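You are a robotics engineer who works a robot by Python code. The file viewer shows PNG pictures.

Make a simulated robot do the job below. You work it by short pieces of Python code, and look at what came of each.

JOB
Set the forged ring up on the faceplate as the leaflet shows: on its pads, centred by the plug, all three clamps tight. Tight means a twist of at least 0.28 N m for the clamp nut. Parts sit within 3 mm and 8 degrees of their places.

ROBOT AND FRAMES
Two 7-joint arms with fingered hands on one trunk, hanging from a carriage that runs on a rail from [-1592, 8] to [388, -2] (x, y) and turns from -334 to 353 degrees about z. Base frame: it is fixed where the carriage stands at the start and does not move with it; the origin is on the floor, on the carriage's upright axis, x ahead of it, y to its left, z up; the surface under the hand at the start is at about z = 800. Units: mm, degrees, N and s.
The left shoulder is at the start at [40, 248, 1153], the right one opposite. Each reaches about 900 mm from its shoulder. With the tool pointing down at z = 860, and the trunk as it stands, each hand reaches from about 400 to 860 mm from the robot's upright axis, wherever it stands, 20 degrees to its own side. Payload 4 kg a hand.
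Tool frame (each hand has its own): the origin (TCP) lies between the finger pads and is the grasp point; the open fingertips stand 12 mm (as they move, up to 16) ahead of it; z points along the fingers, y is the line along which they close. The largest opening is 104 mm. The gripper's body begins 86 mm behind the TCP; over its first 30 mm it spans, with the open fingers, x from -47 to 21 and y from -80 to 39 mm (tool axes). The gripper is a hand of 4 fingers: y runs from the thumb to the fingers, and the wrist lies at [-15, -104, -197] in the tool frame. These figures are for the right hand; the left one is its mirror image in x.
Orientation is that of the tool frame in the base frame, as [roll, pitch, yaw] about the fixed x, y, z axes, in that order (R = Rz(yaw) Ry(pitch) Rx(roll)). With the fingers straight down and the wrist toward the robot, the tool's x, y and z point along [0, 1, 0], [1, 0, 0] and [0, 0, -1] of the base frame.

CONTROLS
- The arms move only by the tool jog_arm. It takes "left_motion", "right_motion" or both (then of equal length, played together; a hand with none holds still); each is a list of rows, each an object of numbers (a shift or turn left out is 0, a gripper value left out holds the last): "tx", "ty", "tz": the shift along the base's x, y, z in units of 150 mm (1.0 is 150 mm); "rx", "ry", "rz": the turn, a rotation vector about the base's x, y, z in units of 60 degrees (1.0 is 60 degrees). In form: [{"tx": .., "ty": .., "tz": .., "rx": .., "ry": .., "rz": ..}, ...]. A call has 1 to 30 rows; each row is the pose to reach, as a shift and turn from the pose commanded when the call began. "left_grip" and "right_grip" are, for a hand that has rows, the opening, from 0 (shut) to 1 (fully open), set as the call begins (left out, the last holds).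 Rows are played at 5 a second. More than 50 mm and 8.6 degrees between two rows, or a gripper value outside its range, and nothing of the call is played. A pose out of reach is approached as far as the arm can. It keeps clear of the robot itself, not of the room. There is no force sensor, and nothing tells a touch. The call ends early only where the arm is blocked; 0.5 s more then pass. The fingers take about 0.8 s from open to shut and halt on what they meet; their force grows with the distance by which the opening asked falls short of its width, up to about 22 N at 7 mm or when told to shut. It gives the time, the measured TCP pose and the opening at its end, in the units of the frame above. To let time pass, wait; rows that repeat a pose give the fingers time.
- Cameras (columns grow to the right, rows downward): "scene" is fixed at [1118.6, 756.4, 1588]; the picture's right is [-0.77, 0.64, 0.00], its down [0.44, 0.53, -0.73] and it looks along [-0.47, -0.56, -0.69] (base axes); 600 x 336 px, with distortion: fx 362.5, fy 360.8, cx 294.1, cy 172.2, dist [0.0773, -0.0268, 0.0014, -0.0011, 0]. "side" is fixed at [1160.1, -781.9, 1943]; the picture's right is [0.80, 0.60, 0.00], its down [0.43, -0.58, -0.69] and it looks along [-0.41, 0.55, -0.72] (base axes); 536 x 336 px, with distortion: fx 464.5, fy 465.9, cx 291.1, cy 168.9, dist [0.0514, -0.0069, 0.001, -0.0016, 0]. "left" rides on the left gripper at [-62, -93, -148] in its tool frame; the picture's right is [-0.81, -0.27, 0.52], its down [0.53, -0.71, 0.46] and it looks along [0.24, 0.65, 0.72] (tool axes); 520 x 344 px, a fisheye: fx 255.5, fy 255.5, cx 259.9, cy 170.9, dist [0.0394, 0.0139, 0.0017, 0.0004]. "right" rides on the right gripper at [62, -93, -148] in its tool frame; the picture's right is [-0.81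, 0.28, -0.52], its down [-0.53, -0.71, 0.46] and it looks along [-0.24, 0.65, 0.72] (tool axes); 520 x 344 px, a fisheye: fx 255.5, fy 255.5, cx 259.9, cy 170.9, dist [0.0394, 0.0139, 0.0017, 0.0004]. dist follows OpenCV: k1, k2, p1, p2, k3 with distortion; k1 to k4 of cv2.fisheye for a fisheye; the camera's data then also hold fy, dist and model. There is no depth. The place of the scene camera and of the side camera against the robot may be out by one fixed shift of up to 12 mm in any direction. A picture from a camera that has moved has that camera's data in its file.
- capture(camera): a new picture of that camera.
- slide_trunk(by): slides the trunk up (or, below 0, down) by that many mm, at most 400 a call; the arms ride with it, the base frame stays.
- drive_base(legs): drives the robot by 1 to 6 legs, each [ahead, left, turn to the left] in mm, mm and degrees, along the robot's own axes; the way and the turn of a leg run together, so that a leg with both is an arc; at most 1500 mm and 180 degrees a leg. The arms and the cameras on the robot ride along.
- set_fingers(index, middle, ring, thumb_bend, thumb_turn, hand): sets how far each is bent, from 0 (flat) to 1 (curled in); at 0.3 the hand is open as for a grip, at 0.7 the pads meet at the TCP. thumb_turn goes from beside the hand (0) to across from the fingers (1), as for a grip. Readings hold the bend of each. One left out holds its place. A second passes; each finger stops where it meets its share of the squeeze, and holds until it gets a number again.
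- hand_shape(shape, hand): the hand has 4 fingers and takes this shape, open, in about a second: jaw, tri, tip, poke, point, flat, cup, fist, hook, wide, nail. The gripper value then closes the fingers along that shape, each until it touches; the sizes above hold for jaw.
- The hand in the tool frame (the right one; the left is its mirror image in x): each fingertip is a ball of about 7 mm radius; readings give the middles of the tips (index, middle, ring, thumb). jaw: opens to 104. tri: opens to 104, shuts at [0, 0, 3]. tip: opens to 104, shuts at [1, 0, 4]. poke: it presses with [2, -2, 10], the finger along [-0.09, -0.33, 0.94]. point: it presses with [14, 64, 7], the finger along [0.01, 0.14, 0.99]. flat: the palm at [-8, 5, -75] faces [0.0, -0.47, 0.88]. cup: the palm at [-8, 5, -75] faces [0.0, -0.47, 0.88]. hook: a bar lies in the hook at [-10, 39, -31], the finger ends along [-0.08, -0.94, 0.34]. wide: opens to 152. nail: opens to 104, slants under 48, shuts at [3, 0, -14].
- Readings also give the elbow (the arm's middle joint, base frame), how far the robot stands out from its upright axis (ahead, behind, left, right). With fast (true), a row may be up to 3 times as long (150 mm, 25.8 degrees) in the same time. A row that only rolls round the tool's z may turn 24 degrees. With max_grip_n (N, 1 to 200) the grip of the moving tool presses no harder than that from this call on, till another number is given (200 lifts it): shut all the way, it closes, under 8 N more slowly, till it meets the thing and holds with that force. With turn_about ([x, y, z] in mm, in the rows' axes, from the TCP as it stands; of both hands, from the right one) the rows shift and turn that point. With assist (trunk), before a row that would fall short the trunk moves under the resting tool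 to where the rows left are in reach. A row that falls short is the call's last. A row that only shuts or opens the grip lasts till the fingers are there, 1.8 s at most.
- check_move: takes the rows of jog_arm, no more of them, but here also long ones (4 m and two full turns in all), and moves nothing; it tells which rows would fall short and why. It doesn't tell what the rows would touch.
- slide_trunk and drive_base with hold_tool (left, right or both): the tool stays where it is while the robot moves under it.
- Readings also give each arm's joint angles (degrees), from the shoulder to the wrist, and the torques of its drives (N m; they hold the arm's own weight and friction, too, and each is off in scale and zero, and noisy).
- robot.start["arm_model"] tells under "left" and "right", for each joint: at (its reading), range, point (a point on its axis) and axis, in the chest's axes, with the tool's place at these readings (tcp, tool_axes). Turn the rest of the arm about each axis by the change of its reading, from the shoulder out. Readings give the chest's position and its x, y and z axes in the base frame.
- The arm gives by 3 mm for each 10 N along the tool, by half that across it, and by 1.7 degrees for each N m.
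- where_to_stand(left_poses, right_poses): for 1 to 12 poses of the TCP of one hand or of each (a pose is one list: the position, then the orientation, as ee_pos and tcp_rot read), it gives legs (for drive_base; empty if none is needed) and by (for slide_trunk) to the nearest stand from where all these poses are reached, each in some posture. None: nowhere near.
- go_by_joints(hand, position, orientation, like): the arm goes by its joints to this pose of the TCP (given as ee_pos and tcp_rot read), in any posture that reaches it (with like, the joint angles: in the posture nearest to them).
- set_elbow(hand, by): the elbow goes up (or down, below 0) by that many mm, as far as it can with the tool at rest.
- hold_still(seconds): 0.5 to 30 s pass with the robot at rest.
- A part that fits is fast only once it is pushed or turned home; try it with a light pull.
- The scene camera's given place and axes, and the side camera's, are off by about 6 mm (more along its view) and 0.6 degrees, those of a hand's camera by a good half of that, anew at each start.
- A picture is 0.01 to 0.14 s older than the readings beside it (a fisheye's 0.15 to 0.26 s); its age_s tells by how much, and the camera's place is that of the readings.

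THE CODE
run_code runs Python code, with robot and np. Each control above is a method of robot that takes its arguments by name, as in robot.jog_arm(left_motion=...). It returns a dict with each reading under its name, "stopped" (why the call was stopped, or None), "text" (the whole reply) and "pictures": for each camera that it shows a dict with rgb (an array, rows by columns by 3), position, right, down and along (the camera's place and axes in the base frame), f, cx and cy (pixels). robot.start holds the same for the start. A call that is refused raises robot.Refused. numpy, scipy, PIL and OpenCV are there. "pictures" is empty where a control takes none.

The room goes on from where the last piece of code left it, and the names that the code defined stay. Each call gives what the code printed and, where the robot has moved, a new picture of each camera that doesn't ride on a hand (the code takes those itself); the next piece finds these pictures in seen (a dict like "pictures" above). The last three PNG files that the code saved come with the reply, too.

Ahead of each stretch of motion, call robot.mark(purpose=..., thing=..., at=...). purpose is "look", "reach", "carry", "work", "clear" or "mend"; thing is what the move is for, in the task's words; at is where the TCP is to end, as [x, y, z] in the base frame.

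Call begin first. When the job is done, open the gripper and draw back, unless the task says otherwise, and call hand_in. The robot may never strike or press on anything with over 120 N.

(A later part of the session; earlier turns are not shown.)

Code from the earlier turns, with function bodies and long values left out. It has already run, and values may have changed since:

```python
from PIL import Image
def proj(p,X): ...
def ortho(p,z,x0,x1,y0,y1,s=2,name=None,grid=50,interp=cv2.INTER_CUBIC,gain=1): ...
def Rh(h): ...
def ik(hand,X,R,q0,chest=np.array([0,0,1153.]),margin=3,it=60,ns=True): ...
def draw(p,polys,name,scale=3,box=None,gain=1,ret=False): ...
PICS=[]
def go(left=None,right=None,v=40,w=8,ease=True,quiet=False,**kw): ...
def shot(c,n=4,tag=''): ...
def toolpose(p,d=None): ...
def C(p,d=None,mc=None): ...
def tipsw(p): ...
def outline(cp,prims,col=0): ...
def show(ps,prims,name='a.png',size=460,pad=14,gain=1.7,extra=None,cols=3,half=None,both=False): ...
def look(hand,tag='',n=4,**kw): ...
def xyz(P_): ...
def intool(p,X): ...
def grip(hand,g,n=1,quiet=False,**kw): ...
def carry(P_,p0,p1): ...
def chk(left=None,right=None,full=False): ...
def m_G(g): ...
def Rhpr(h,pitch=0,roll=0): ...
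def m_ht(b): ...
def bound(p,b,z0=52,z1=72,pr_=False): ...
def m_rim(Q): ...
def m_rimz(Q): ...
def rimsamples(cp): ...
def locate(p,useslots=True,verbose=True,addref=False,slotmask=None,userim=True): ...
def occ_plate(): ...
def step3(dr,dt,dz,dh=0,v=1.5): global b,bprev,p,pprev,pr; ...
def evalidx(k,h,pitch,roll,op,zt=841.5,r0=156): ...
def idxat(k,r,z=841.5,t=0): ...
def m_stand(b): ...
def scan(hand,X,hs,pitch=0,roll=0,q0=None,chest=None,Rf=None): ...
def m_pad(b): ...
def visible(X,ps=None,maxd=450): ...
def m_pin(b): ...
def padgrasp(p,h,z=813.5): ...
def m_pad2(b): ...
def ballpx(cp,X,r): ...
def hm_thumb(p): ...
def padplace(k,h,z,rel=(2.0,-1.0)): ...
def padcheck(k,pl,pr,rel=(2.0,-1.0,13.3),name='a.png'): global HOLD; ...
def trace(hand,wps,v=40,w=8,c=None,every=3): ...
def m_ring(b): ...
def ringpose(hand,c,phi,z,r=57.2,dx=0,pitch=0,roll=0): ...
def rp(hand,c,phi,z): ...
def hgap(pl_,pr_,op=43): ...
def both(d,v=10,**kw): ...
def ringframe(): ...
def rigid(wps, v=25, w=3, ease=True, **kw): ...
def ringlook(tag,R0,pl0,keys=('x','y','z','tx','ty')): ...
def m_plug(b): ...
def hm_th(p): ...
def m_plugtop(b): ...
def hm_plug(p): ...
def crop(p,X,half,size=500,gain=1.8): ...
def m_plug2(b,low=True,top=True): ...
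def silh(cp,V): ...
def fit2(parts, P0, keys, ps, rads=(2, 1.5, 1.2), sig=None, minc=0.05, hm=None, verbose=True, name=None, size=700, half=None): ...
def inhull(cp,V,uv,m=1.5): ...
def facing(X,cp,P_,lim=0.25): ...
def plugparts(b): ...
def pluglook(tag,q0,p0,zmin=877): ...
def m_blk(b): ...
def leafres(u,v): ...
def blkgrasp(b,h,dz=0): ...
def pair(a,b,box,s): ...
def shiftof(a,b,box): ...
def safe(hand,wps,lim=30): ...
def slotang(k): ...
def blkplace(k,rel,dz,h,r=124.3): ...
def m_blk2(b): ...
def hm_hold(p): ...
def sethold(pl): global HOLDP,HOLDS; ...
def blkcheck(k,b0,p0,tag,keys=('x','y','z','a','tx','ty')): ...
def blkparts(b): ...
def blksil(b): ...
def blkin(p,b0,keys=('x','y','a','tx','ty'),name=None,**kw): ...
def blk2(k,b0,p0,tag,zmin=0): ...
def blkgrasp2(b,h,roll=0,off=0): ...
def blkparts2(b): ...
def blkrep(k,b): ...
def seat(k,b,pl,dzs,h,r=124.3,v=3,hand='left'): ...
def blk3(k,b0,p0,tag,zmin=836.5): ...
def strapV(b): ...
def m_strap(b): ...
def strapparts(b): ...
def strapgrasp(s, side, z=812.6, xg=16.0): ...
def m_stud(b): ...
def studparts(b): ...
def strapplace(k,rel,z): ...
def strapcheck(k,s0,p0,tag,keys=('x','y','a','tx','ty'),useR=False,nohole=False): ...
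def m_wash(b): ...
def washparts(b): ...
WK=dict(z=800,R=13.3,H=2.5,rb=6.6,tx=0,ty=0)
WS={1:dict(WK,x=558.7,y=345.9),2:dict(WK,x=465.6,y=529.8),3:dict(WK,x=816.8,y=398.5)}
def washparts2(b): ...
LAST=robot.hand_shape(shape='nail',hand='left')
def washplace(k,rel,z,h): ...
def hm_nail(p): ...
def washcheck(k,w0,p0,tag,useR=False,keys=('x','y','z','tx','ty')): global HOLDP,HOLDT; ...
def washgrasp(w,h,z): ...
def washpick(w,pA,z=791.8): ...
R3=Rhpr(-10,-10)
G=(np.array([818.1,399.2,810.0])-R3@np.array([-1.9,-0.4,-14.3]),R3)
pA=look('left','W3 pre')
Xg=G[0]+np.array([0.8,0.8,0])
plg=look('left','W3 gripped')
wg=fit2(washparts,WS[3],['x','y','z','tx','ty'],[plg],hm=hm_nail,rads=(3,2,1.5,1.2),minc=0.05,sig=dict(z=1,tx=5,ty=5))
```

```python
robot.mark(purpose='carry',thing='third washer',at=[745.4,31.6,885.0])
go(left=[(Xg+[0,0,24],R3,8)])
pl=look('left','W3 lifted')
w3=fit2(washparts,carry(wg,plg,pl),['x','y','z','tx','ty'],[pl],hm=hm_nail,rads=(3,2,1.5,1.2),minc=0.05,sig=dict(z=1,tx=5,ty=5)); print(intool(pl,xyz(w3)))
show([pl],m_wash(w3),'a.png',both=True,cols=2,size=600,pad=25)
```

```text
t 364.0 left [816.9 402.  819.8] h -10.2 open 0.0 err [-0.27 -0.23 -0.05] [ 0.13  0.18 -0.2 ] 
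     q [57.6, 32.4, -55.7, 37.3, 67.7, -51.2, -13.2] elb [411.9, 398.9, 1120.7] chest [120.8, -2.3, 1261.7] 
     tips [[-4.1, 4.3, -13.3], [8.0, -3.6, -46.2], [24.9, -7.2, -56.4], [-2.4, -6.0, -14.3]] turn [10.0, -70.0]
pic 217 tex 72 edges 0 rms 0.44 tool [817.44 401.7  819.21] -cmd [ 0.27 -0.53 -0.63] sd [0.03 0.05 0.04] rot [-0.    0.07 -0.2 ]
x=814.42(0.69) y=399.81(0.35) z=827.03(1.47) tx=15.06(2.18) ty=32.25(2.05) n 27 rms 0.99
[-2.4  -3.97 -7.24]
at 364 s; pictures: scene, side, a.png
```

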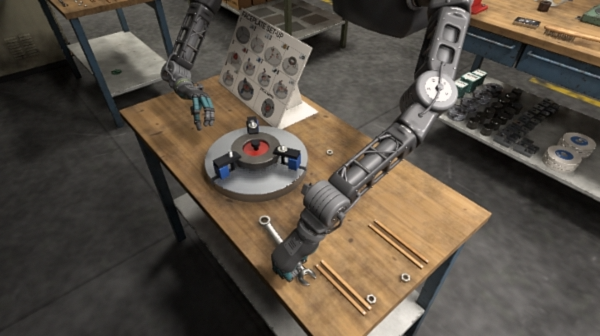

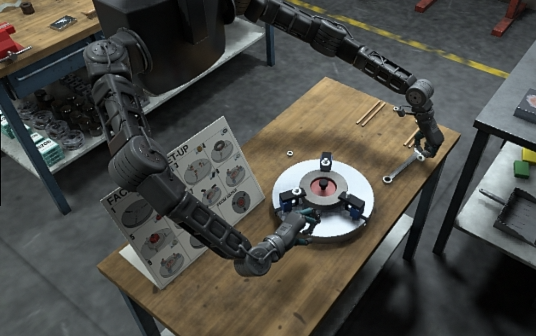

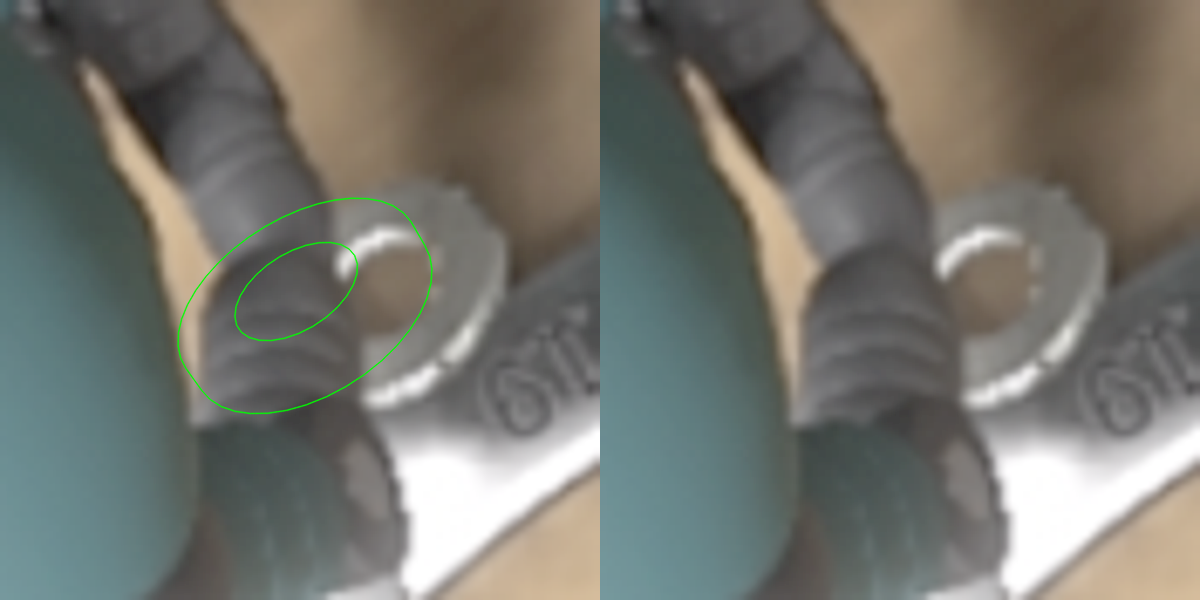

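```python
for p in PICS[195:]:
    if p['cam']=='left': print(p['id'],p['tag'],np.round(toolpose(p)[0],1),np.round(p['cmd'][0],1),p['tips'][[0,3]].tolist())
w3=fit2(washparts,WS[3],['x','y','z','tx','ty'],[pl],hm=hm_nail,rads=(2,1.5,1.2),minc=0.05,sig=dict(z=0.5,tx=5,ty=5))
show([pl],m_wash(WS[3]),'a.png',both=True,cols=2,size=600,pad=25)
pair_=[crop(PICS[i],xyz(WS[3]),40,600) for i in (215,216)]
Image.fromarray(np.hstack(pair_)).save('b.png')
```

```text
196 S1 released [761.   30.8 888. ] [761.1  30.5 887.8] [[-9.1, 29.1, 4.1], [0.0, -30.0, 3.1]]
197 over W1 [560.  345.5 820. ] [559.9 345.4 820. ] [[-1.8, 25.9, -13.4], [-0.6, -26.5, -14.8]]
198 W1 around [560.7 346.4 793.2] [560.8 346.5 792.2] [[-2.3, 25.3, -13.6], [-0.6, -26.5, -14.8]]
199 W1 gripped [561.9 346.3 793.3] [560.8 346.5 791.7] [[-2.9, 18.1, -14.7], [-1.6, -20.1, -14.8]]
200 W1 lifted [560.4 346.1 814.4] [560.8 346.5 814.2] [[-3.8, 17.8, -12.8], [-1.6, -20.1, -14.8]]
201 W1 over stud [615.7 108.1 906.4] [616.3 108.  906.2] [[-3.1, 17.5, -13.0], [-1.6, -20.1, -14.8]]
203 W1 on stud [617.4 108.8 895.2] [616.9 108.1 896.2] [[-3.1, 17.5, -13.0], [-1.6, -20.1, -14.8]]
205 W1 released [616.1 107.6 885.3] [616.5 107.9 885.7] [[-1.5, 26.2, -14.6], [-1.2, -27.5, -15.1]]
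206 over W2 [466.9 532.2 808.4] [466.5 531.6 808. ] [[-1.5, 26.2, -14.6], [-1.2, -27.5, -15.1]]
207 W gripped [466.4 531.1 793.4] [466.9 530.6 791.8] [[-2.9, 17.0, -13.7], [-2.6, -21.0, -14.1]]
208 W2 lifted [466.5 530.  813.3] [466.9 530.6 813.8] [[-2.7, 18.1, -12.6], [-2.5, -19.8, -14.8]]
209 W2 over stud [615.7 -42.3 905.8] [615.8 -42.8 906.4] [[-3.1, 16.5, -13.5], [-1.9, -21.4, -13.3]]
211 W2 on stud [615.2 -44.  896.3] [615.6 -43.8 896.4] [[-3.1, 16.5, -13.5], [-1.9, -21.4, -13.3]]
213 W2 released [615.2 -43.9 884.6] [615.6 -43.6 885. ] [[-1.5, 24.2, -13.0], [-0.4, -26.5, -14.7]]
214 over W3 [815.4 400.5 812.8] [816.4 401.4 812.8] [[-1.5, 24.2, -13.0], [-0.4, -26.5, -14.7]]
215 W3 pre [815.4 400.5 812.8] [816.4 401.4 812.8] [[-1.5, 24.2, -13.0], [-0.4, -26.5, -14.7]]
216 W3 gripped [817.7 402.3 797.1] [817.2 402.2 795.8] [[-1.8, 18.0, -14.0], [-1.8, -18.6, -15.3]]
217 W3 lifted [817.4 401.7 819.2] [817.2 402.2 819.8] [[-4.1, 4.3, -13.3], [-2.4, -6.0, -14.3]]
x=818.30(0.34) y=396.75(0.28) z=804.38(0.73) tx=2.39(2.03) ty=26.19(1.10) n 59 rms 0.99
at 364 s; pictures: a.png, b.png
```

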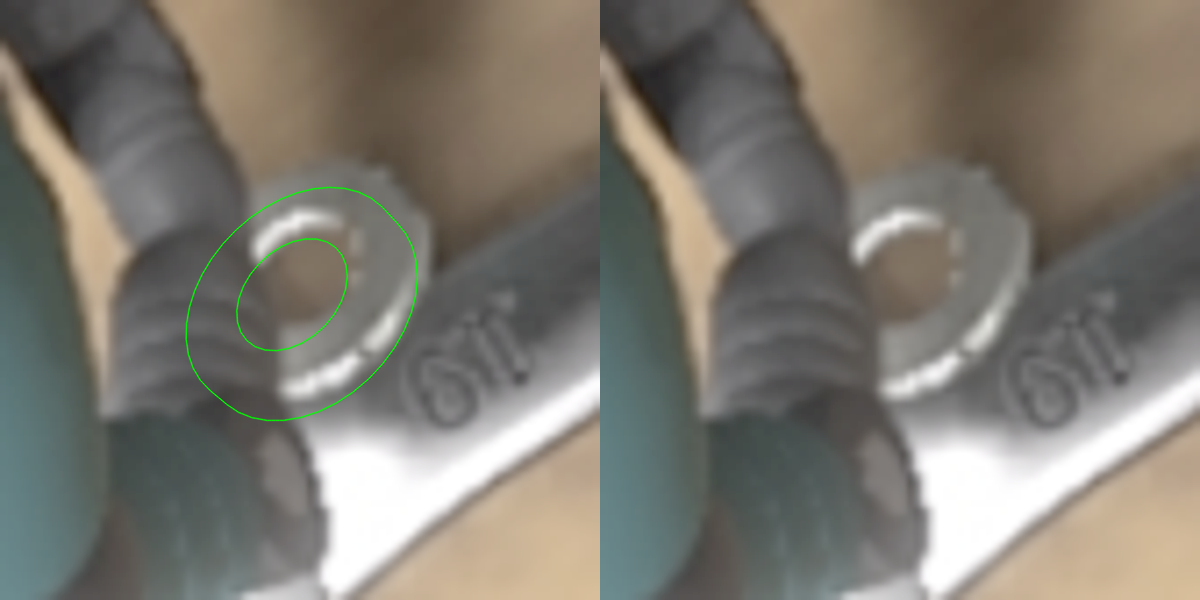

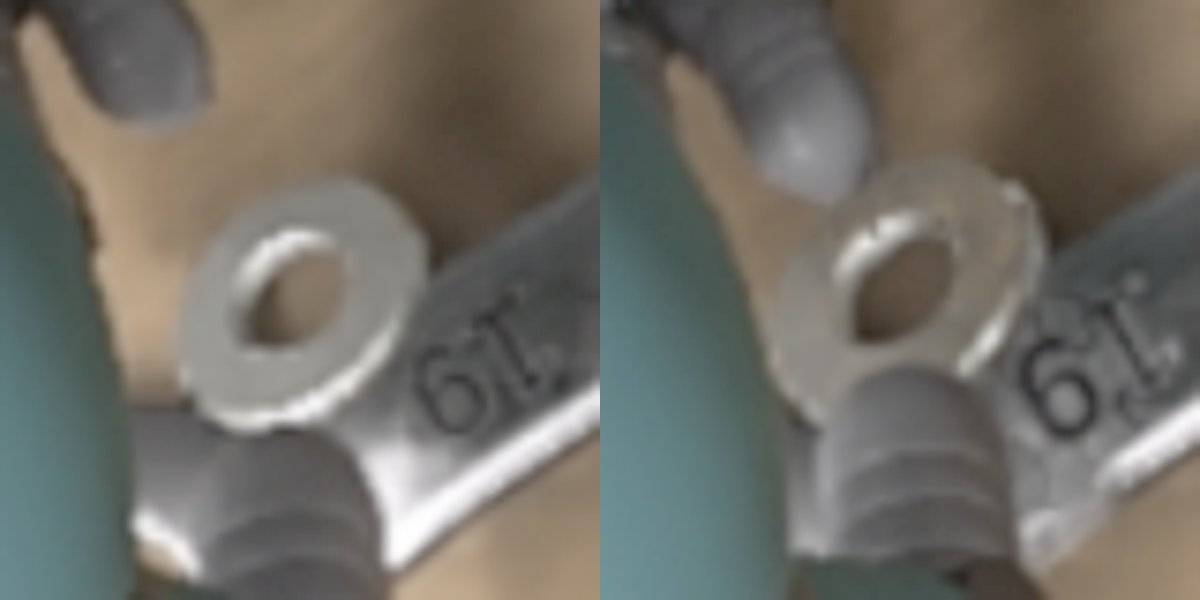

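```python
print([ (p['id'],p['cam'],p['tag']) for p in PICS if p['cam']=='left' and 0<proj(C(p),np.array([[805,420,805.]]))[0][0]<520 and 0<proj(C(p),np.array([[805,420,805.]]))[0][1]<344 and np.linalg.norm(C(p)['position']-[805,420,805])<450])
o=scan('left',[818,397,795],range(-180,181,10))
print([(h,o[h][0]) for h in sorted(o)])
```

```text
[(90, 'left', 'over pad1'), (91, 'left', 'over pad1 open'), (92, 'left', 'pad1 around'), (97, 'left', 'over pad2'), (162, 'left', 'over B1'), (164, 'left', 'B1 around'), (165, 'left', 'B1 gripped'), (169, 'left', 'over S3'), (170, 'left', 'S3 gripped'), (178, 'left', 'over S2'), (179, 'left', 'S2 gripped'), (188, 'left', 'over S1'), (189, 'left', 'S1 gripped'), (197, 'left', 'over W1'), (198, 'left', 'W1 around'), (199, 'left', 'W1 gripped'), (200, 'left', 'W1 lifted'), (214, 'left', 'over W3'), (215, 'left', 'W3 pre'), (216, 'left', 'W3 gripped'), (217, 'left', 'W3 lifted')]
[(-180, False), (-170, False), (-160, False), (-150, False), (-140, False), (-130, False), (-120, False), (-110, False), (-100, False), (-90, False), (-80, False), (-70, False), (-60, False), (-50, False), (-40, False), (-30, True), (-20, True), (-10, True), (0, True), (10, True), (20, True), (30, True), (40, True), (50, True), (60, True), (70, True), (80, False), (90, False), (100, False), (110, False), (120, False), (130, False), (140, False), (150, False), (160, False), (170, False), (180, False)]
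at 364 s; pictures: none, as the robot has not moved
```

```python
print(visible([805,425,808],maxd=600))
ids=[i for i,c,d in sorted(visible([805,425,808],maxd=600),key=lambda a:a[2])][:8]
print(ids)
ims=[ortho(C(PICS[i]),807,765,855,355,465,4,grid=10,gain=1.7) for i in ids[:6]]
while len(ims)%3: ims.append(np.zeros_like(ims[0]))
Image.fromarray(np.vstack([np.hstack(ims[i:i+3]) for i in range(0,len(ims),3)])).save('a.png')
Image.fromarray(ortho(C(PICS[217]),807,765,855,355,465,8,grid=10,gain=1.7)).save('b.png')
```

```text
[(97, 'l', 346), (99, 'l', 536), (101, 'l', 530), (162, 'l', 354), (164, 'l', 342), (165, 'l', 342), (169, 'l', 249), (170, 'l', 235), (188, 'l', 293), (189, 'l', 280), (201, 'l', 503), (206, 'l', 481), (207, 'l', 476), (208, 'l', 482), (217, 'l', 196)]
[217, 170, 169, 189, 188, 164, 165, 97]
at 364 s; pictures: a.png, b.png
```

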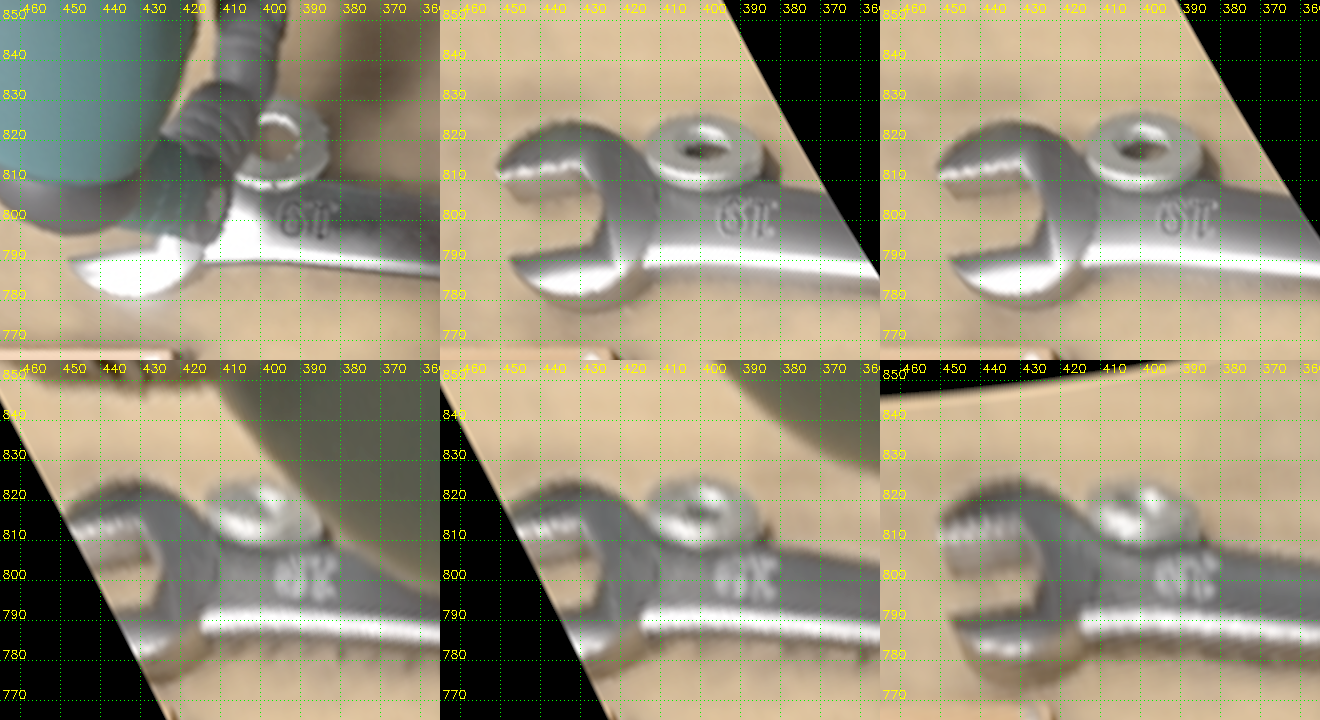

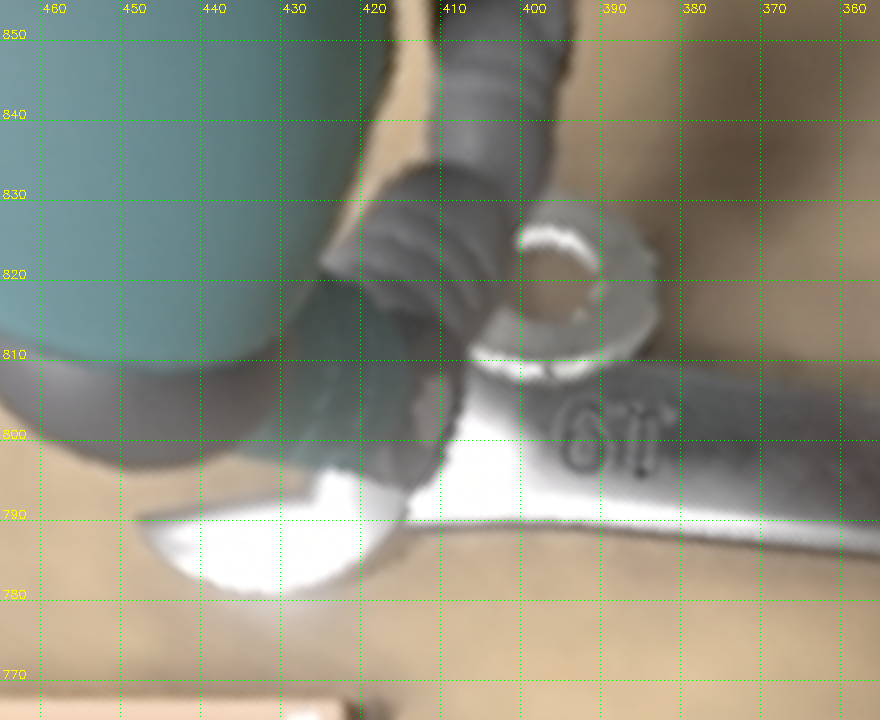

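```python
TI=np.array([-1.5,25.2,-13.8]); TT=np.array([-0.6,-26.5,-14.7])
def byindex(P,R): return np.array(P,float)-R@TI,R
for h in (20,30,35,45):
    Rd=Rhpr(h,-14,0)
    wps=[byindex([820.5,396.3,822],Rd),byindex([820.5,396.3,809.8],Rd),byindex([843,389,808.3],Rd),byindex([846,391,820],Rd),washgrasp(dict(x=842,y=389.4),h,803),washgrasp(dict(x=842,y=389.4),h,791.8)]
    print(h,[np.round(w[0]+w[1]@TT,1).tolist() for w in wps]); print(chk(left=wps))
    q,ok=ik('left',*wps[-1],np.array(LAST['left_joint angles']),np.array(LAST['chest position'])); print(np.round(q),ok)
```

```text
20 [[773.3, 380.1, 835.4], [773.3, 380.1, 823.2], [795.8, 372.8, 821.7], [798.8, 374.8, 833.4], [816.9, 381.7, 817.7], [816.9, 381.7, 806.5]]
every row is in reach
[ 54.  31. -62.  44.  39. -43.  43.] True
30 [[776.8, 372.1, 835.4], [776.8, 372.1, 823.2], [799.3, 364.8, 821.7], [802.3, 366.8, 833.4], [818.7, 377.4, 817.7], [818.7, 377.4, 806.5]]
every row is in reach
[ 55.  29. -62.  43.  32. -48.  56.] True
35 [[779.1, 368.4, 835.4], [779.1, 368.4, 823.2], [801.6, 361.1, 821.7], [804.6, 363.1, 833.4], [819.8, 375.4, 817.7], [819.8, 375.4, 806.5]]
every row is in reach
[ 55.  28. -62.  42.  29. -51.  61.] True
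45 [[784.5, 361.6, 835.4], [784.5, 361.6, 823.2], [807.0, 354.3, 821.7], [810.0, 356.3, 833.4], [822.6, 371.8, 817.7], [822.6, 371.8, 806.5]]
every row is in reach
[ 56.  25. -62.  37.  26. -56.  71.] True
at 364 s; pictures: scene, side
```

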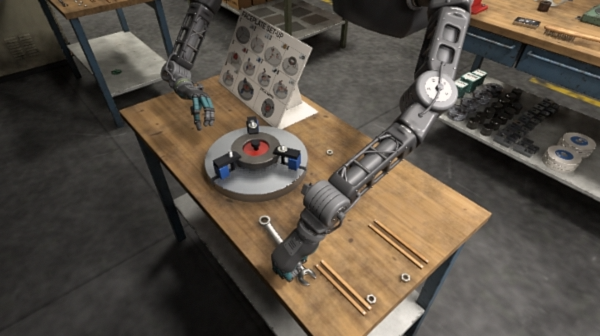

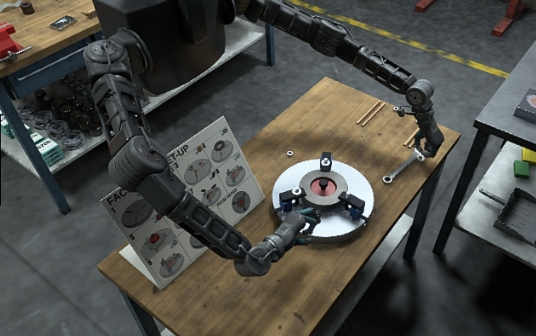

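```python
Rd=Rhpr(30,-14,0)
W0=byindex([820.5,396.3,821],Rd)
robot.mark(purpose='mend',thing='third washer: slide it off the spanner',at=[float(v) for v in W0[0]])
go(left=[W0],v=12,w=7,left_grip=0.335,max_grip_n=5)
pl=look('left','index over W3'); print(tipsw(pl))
w3=fit2(washparts,dict(WS[3],x=818.3,y=396.6),['x','y','z','tx','ty'],[pl,PICS[217]],hm=hm_nail,rads=(2,1.5,1.2),minc=0.05,sig=dict(z=0.3,tx=3,ty=3))
show([pl],m_wash(w3),'a.png',both=True,cols=2,size=600,pad=25)
```

```text
t 366.2 left [795.3 383.7 813.6] h 29.9 open 34.7 err [-0.38 -0.   -0.11] [-0.09 -0.05 -0.1 ] 
     q [55.4, 34.7, -61.0, 50.6, 46.5, -61.6, 47.4] elb [404.0, 409.8, 1116.7] chest [120.8, -1.0, 1264.1] 
     tips [[-1.8, 24.4, -13.7], [8.0, -3.6, -46.2], [25.1, -5.9, -55.7], [-2.3, -26.5, -15.5]] turn [50.0, -40.0]
pic 218 tex 38 edges 0 rms 0.47 tool [795.95 384.15 813.68] -cmd [ 0.26  0.44 -0.03] sd [0.05 0.1  0.12] rot [ 0.01 -0.03 -0.03]
[[820.22 396.07 821.08]
 [798.58 394.91 859.38]
 [790.09 409.76 869.15]
 [778.06 371.18 835.12]]
x=818.53(0.18) y=396.31(0.18) z=804.42(0.34) tx=0.54(1.46) ty=24.34(0.91) n 125 rms 0.92
at 366 s; pictures: scene, side, a.png
```

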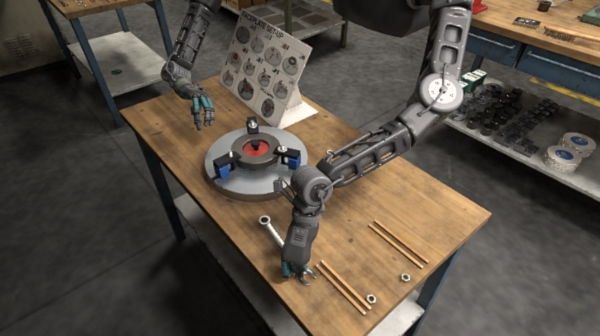

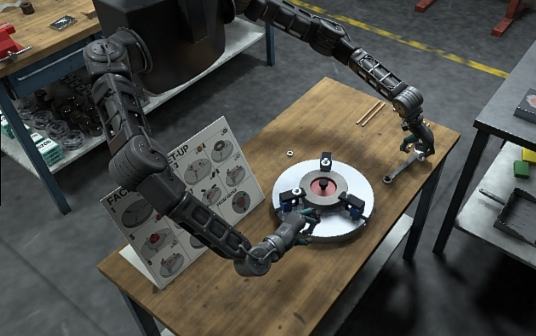

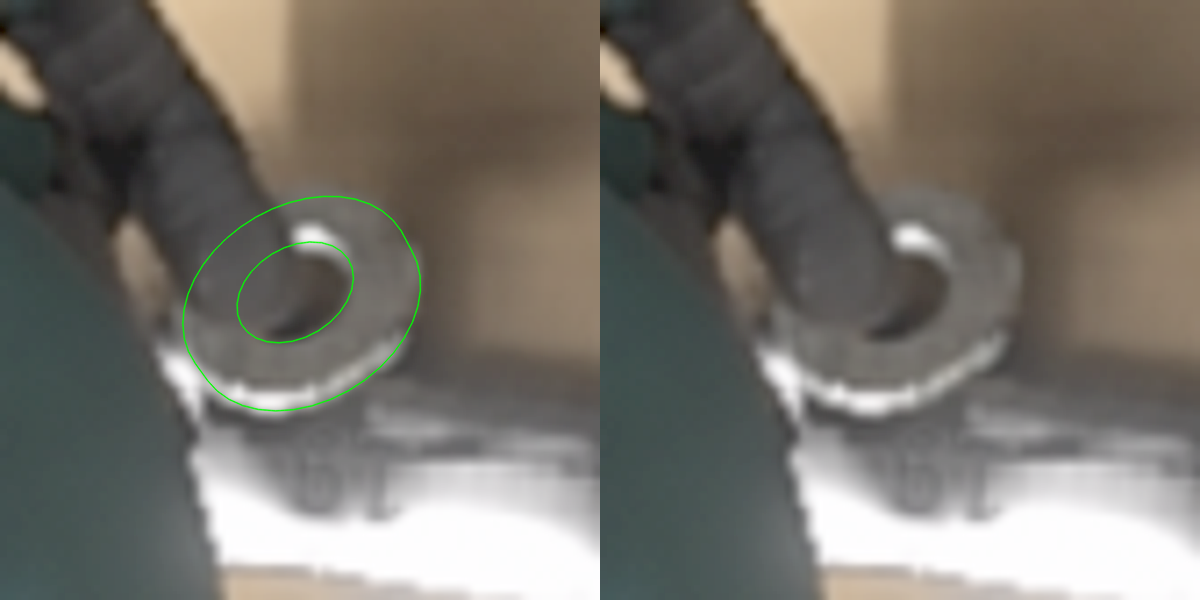

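```python
wps=[byindex([821.2,396.3,809.6],Rd)+(5,),byindex([826,395,808.2],Rd)+(3,),byindex([843,389,808.0],Rd)+(5,)]
robot.mark(purpose='mend',thing='third washer: slide it off the spanner',at=[float(v) for v in wps[-1][0]])
go(left=wps)
pl=look('left','W3 dragged'); print(tipsw(pl))
w3f=dict(WK,x=842,y=389.4)
show([pl],m_wash(w3f),'a.png',both=True,cols=2,size=600,pad=35)
```

```text
t 368.9 left [815.9 376.1 800.2] h 29.9 open 36.2 err [-2.28 -0.3  -0.51] [ 0.04  0.14 -0.1 ] 
     q [58.4, 27.0, -60.7, 36.9, 46.6, -57.7, 42.4] elb [424.6, 369.8, 1117.4] chest [120.9, -0.9, 1264.1] 
     tips [[-2.0, 26.4, -13.1], [8.0, -3.6, -46.2], [25.1, -5.9, -55.7], [-0.5, -25.2, -15.1]] turn [40.0, -20.0]
pic 219 tex 14 edges 0 rms 0.43 tool [817.59 376.45 800.59] -cmd [-0.59  0.05 -0.12] sd [0.08 0.15 0.15] rot [ 0.08  0.1  -0.04]
[[843.54 389.08 806.89]
 [820.33 387.15 846.3 ]
 [811.87 401.98 856.11]
 [799.86 365.6  821.35]]
at 369 s; pictures: scene, side, a.png
```

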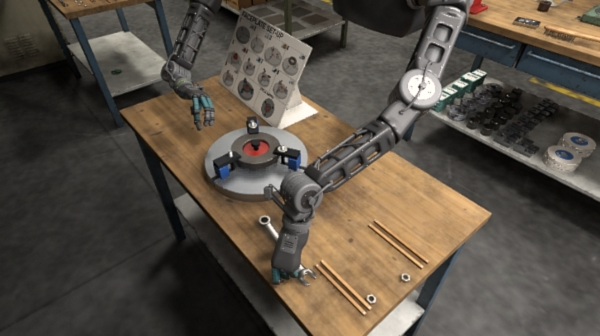

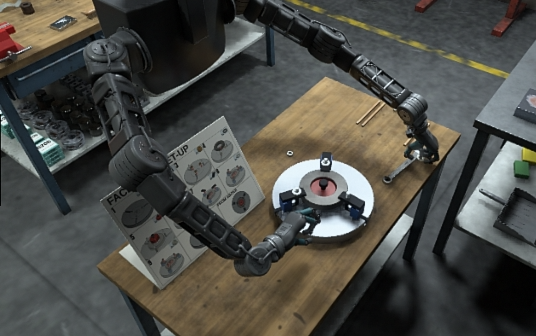

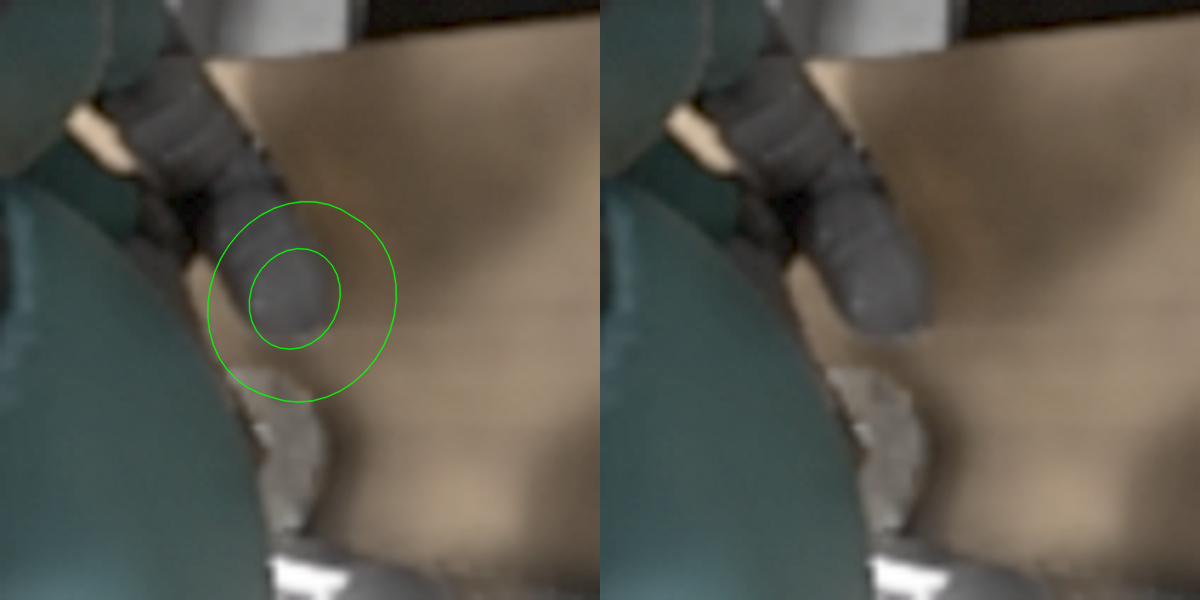

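```python
ims=[]
for w in (w3,dict(WK,x=826,y=394),dict(WK,x=822,y=396,z=803.5,ty=16)):
    cp=C(pl); c=np.round(proj(cp,np.array([[822,395,804.]]))[0]).astype(int)
    ims.append(draw(cp,outline(cp,m_wash(w)),None,8,(c[0]-30,c[1]-35,c[0]+30,c[1]+35),2.2,True))
Image.fromarray(np.hstack(ims)).save('a.png')
ps=shot('scene',8); pd=shot('side',8); pr=shot('right',4)
Image.fromarray(np.hstack([crop(ps,[820,397,805],22,600,1.5),crop(pd,[820,397,805],22,600,1.5)])).save('b.png')
Image.fromarray(ortho(C(pl),804,785,865,355,425,10,grid=10,gain=2.0)).save('c.png')
```

```text
at 369 s; pictures: a.png, b.png, c.png
```

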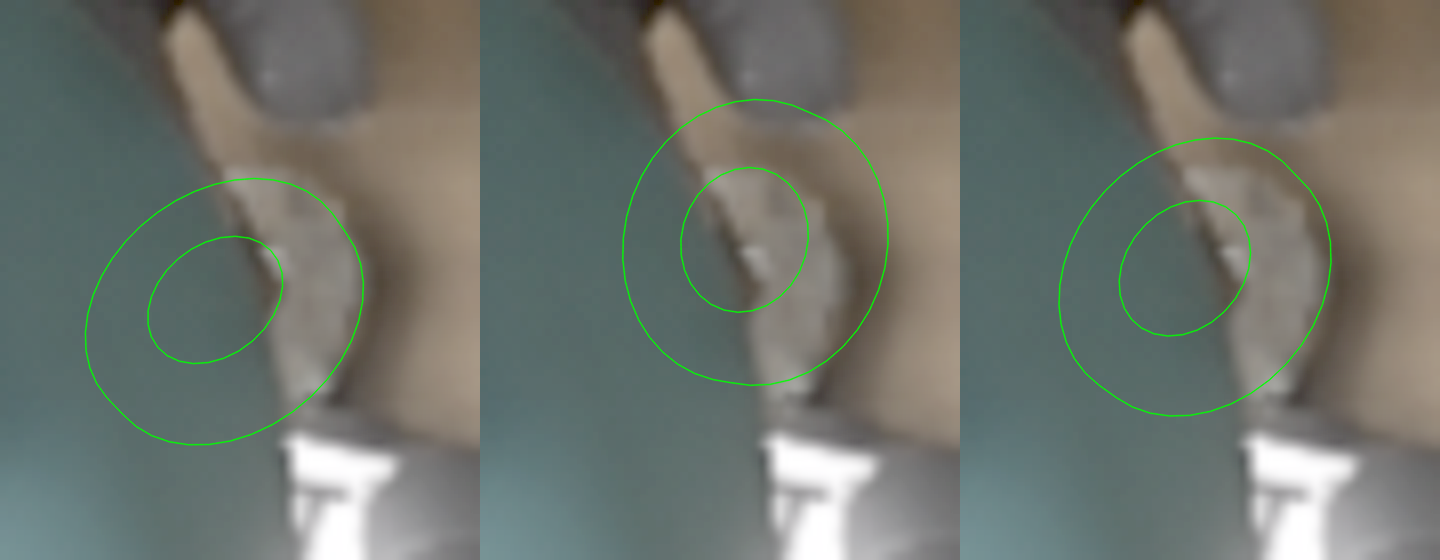

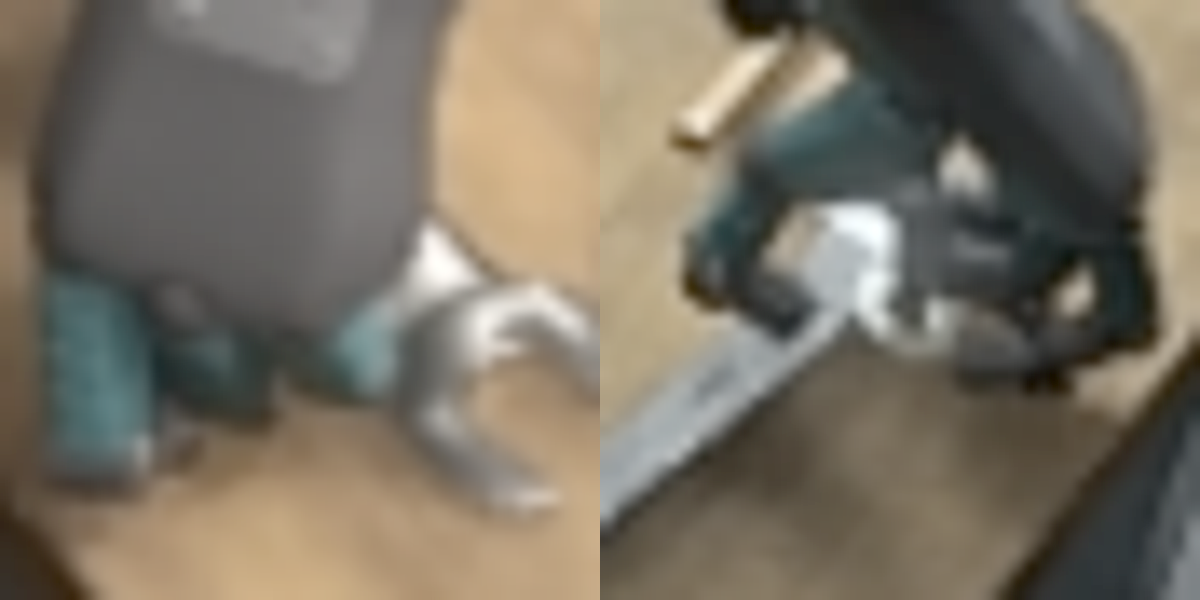

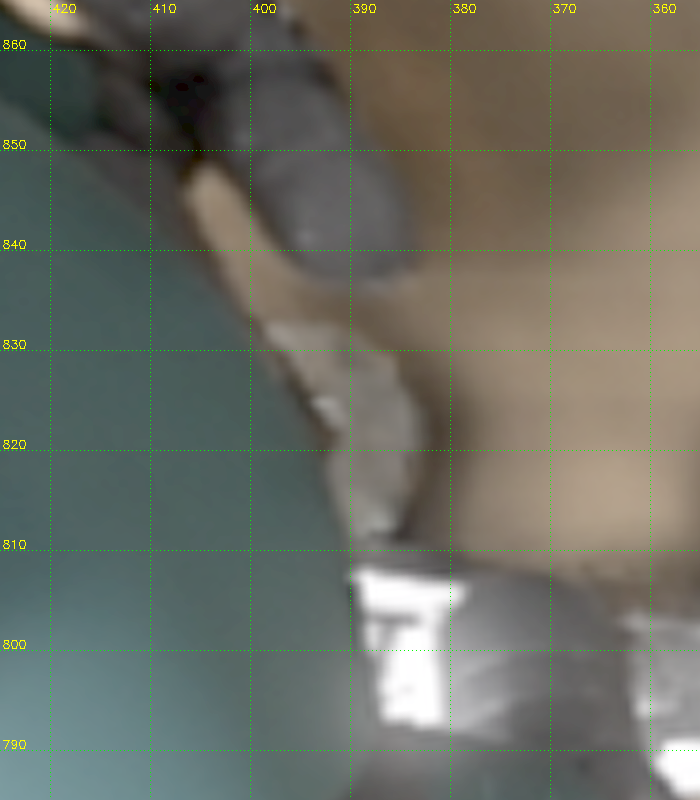

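```python
TM=np.array([-1.9,-0.6,-14.3])
def bymid(P,R): return np.array(P,float)-R@TM,R
Rg=Rhpr(30,-11,0)
Pm=np.array([820.4,396.3,811.3])
wps=[bymid(Pm+[1.5,-8,5],Rhpr(30,-12.5,0))+(6,),bymid(Pm+[0,0,3.5],Rg)+(5,),bymid(Pm,Rg)+(3,)]
robot.mark(purpose='mend',thing='third washer: slide it off the spanner',at=[float(v) for v in wps[-1][0]])
go(left=wps)
pl=look('left','W3 around'); print(tipsw(pl))
w3=fit2(washparts,dict(w3,x=819.2),['x','y','z','tx','ty'],[pl],hm=hm_nail,rads=(2,1.5,1.2),minc=0.05,sig=dict(z=0.3,tx=3,ty=3)); print(intool(pl,xyz(w3)))
show([pl],m_wash(w3),'a.png',both=True,cols=2,size=600,pad=30)
```

```text
t 370.8 left [816.8 397.5 797.6] h 29.9 open 35.1 err [-0.8   0.62  0.45] [ 0.22  0.01 -0.1 ] 
     q [56.8, 29.7, -60.7, 39.5, 44.7, -54.9, 43.8] elb [416.2, 385.5, 1116.3] chest [120.9, -0.9, 1264.1] 
     tips [[-2.1, 24.1, -14.1], [8.0, -3.6, -46.2], [25.1, -5.9, -55.7], [-0.5, -25.2, -15.1]] turn [40.0, -30.0]
pic 223 tex 12 edges 0 rms 0.51 tool [817.34 397.32 797.73] -cmd [-0.26  0.44  0.59] sd [0.11 0.17 0.19] rot [ 0.16 -0.06 -0.04]
[[841.2  408.63 807.03]
 [817.86 406.76 843.8 ]
 [808.93 421.33 853.59]
 [798.63 385.92 817.31]]
x=819.06(0.13) y=396.72(0.25) z=804.39(0.44) tx=3.42(1.61) ty=17.17(1.22) n 85 rms 1.04
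[-1.37 -0.09 -6.76]
at 371 s; pictures: scene, side, a.png
```

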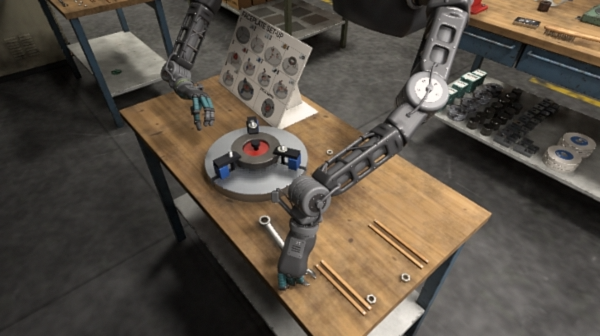

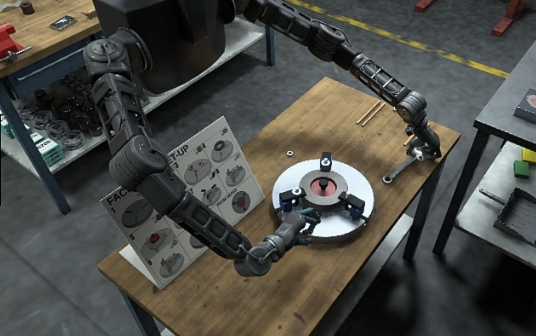

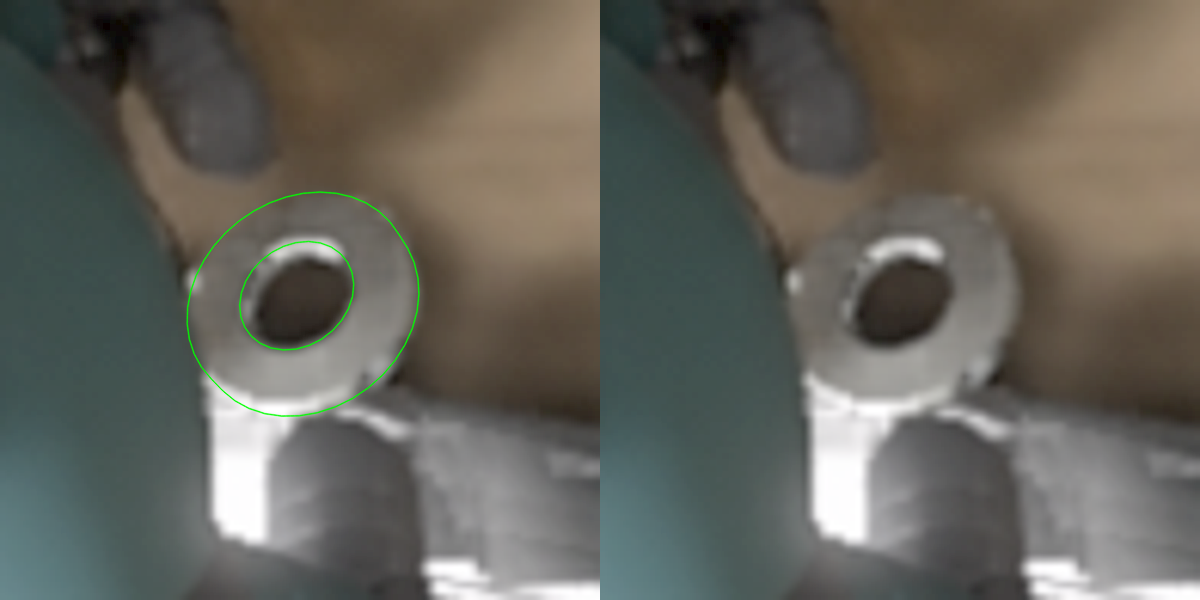

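```python
Rg=Rhpr(30,-8.7,0); Pm=np.array([820.4,396.3,810.3])
go(left=[bymid(Pm,Rg)],quiet=True,ease=False)
grip('left',0,max_grip_n=5)
pl=look('left','W3 pinched'); print(tipsw(pl))
w3=fit2(washparts,w3,['x','y','z','tx','ty'],[pl],hm=hm_nail,rads=(2,1.5,1.2),minc=0.05,sig=dict(z=0.3,tx=3,ty=3)); print(intool(pl,xyz(w3)))
show([pl],m_wash(w3),'a.png',both=True,cols=2,size=600,pad=30)
```

```text
t 373.0 left [817.2 397.1 797.3] h 29.9 open 20.9 err [-0.89 -0.06  1.23] [-0.09 -0.05 -0.1 ] 
     q [55.7, 31.2, -61.2, 42.9, 42.4, -54.0, 47.0] elb [408.8, 391.9, 1112.5] chest [120.9, -0.9, 1264.1] 
     tips [[-3.7, 15.4, -13.3], [9.0, -3.5, -50.7], [25.1, -6.4, -59.7], [-1.8, -22.4, -14.7]] turn [40.0, -30.0]
pic 224 tex 11 edges 0 rms 0.46 tool [818.02 397.58 797.36] -cmd [-0.07  0.42  1.28] sd [0.11 0.17 0.19] rot [-0.03 -0.01 -0.03]
[[834.8  402.99 808.17]
 [817.17 407.51 848.  ]
 [807.82 420.71 857.33]
 [801.66 386.08 815.28]]
x=817.55(0.16) y=395.24(0.27) z=804.31(0.45) tx=-0.79(1.80) ty=17.80(1.65) n 53 rms 1.02
[-1.8  -2.61 -6.63]
at 373 s; pictures: scene, side, a.png
```

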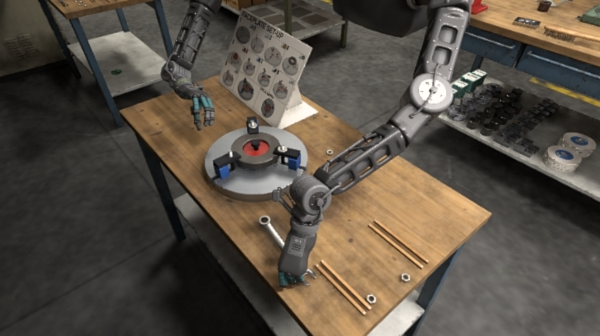

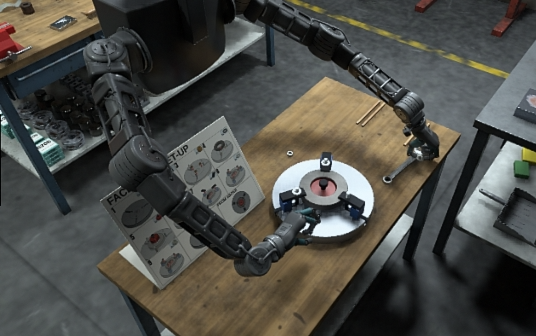

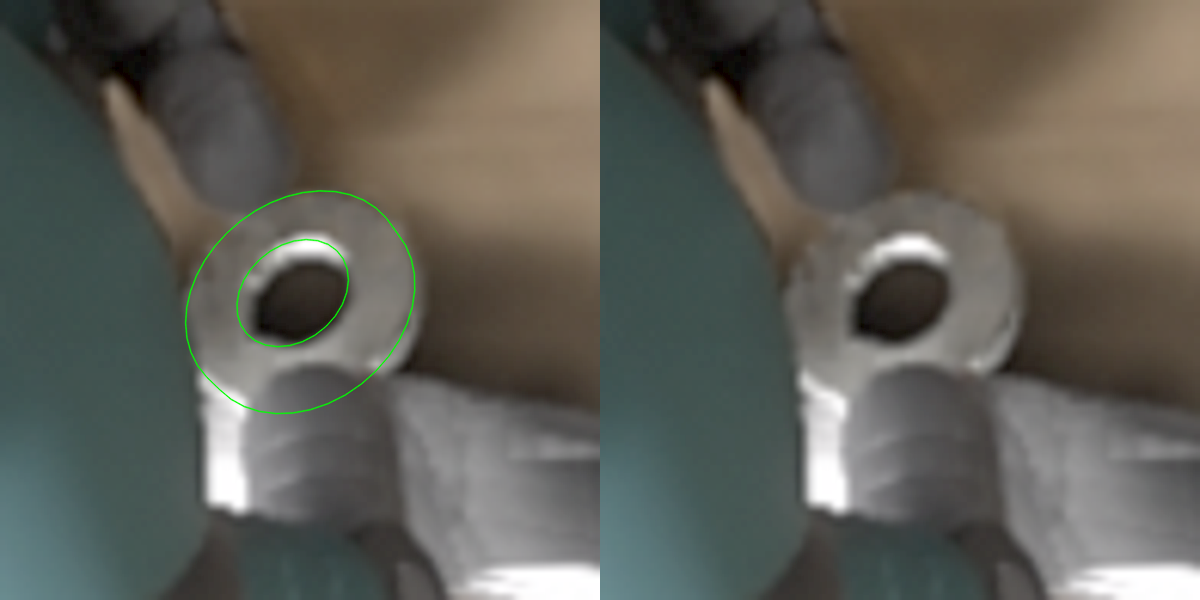

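```python
P1=Pm+[2,-0.3,1.0]; P2=Pm+[20,-3,0.8]
wps=[bymid(P1,Rg)+(2,),bymid(P2,Rg)+(4,),bymid([P2[0]+2,P2[1],806.4],Rh(30))+(3,)]
robot.mark(purpose='mend',thing='third washer: slide it off the spanner',at=[float(v) for v in wps[-1][0]])
go(left=wps,w=3)
pl=look('left','W3 levelled'); print(tipsw(pl))
w3n=fit2(washparts,dict(WK,x=float(tipsw(pl)[[0,3],0].mean()),y=float(tipsw(pl)[[0,3],1].mean())),['x','y','z','tx','ty'],[pl],hm=hm_nail,rads=(3,2,1.5,1.2),minc=0.05,sig=dict(z=0.3,tx=3,ty=3)); print(intool(pl,xyz(w3n)))
show([pl],m_wash(w3n),'a.png',both=True,cols=2,size=600,pad=45)
```

```text
t 375.7 left [842.7 394.2 795.8] h 29.8 open 20.4 err [ 0.73 -1.05  3.7 ] [-0.24  0.21 -0.2 ] 
     q [56.6, 30.2, -66.7, 42.7, 35.3, -47.4, 56.2] elb [412.2, 389.5, 1107.2] chest [121.7, 0.2, 1260.8] 
     tips [[-3.2, 14.8, -13.0], [7.9, -2.7, -56.5], [24.7, -4.9, -64.6], [-1.8, -22.4, -14.7]] turn [30.0, -30.0]
pic 225 tex 6 edges 0 rms 0.40 tool [843.18 394.62 794.64] -cmd [ 1.21 -0.63  2.54] sd [0.2  0.21 0.51] rot [-0.21  0.19 -0.17]
[[857.66 399.25 807.58]
 [837.1  400.34 851.14]
 [826.86 413.84 859.23]
 [824.7  381.97 809.45]]
x=842.16(0.20) y=390.01(0.30) z=799.87(0.43) tx=-14.04(0.88) ty=1.97(1.26) n 76 rms 1.05
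[-3.49 -3.2  -5.21]
at 376 s; pictures: scene, side, a.png
```

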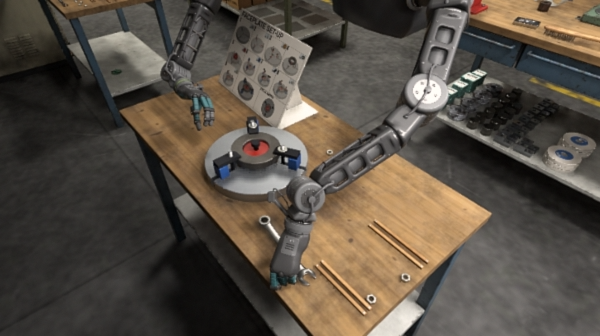

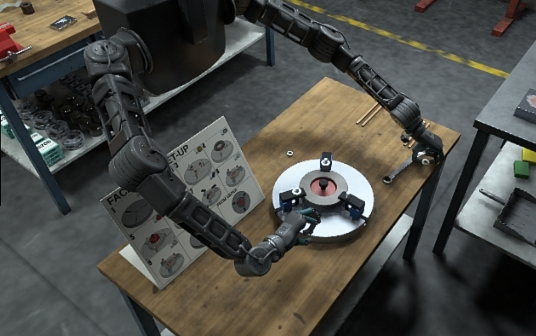

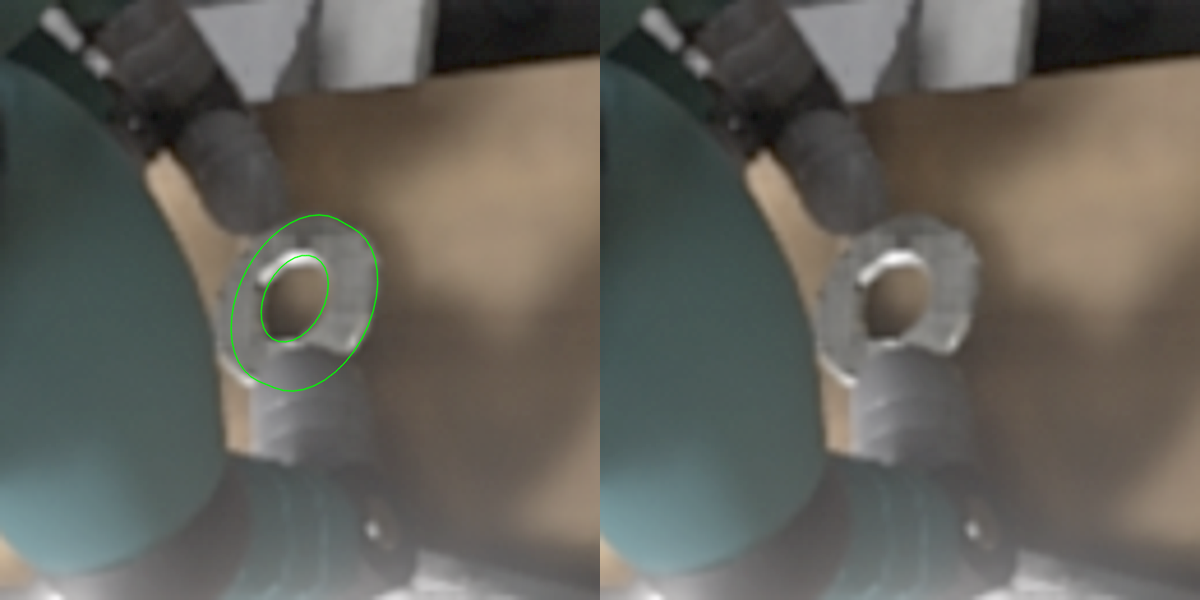

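```python
Image.fromarray(np.hstack([ortho(C(PICS[i]),807,775,875,320,420,6,grid=10,gain=1.8) for i in (223,225)])).save('a.png')
```

```text
at 376 s; pictures: a.png
```

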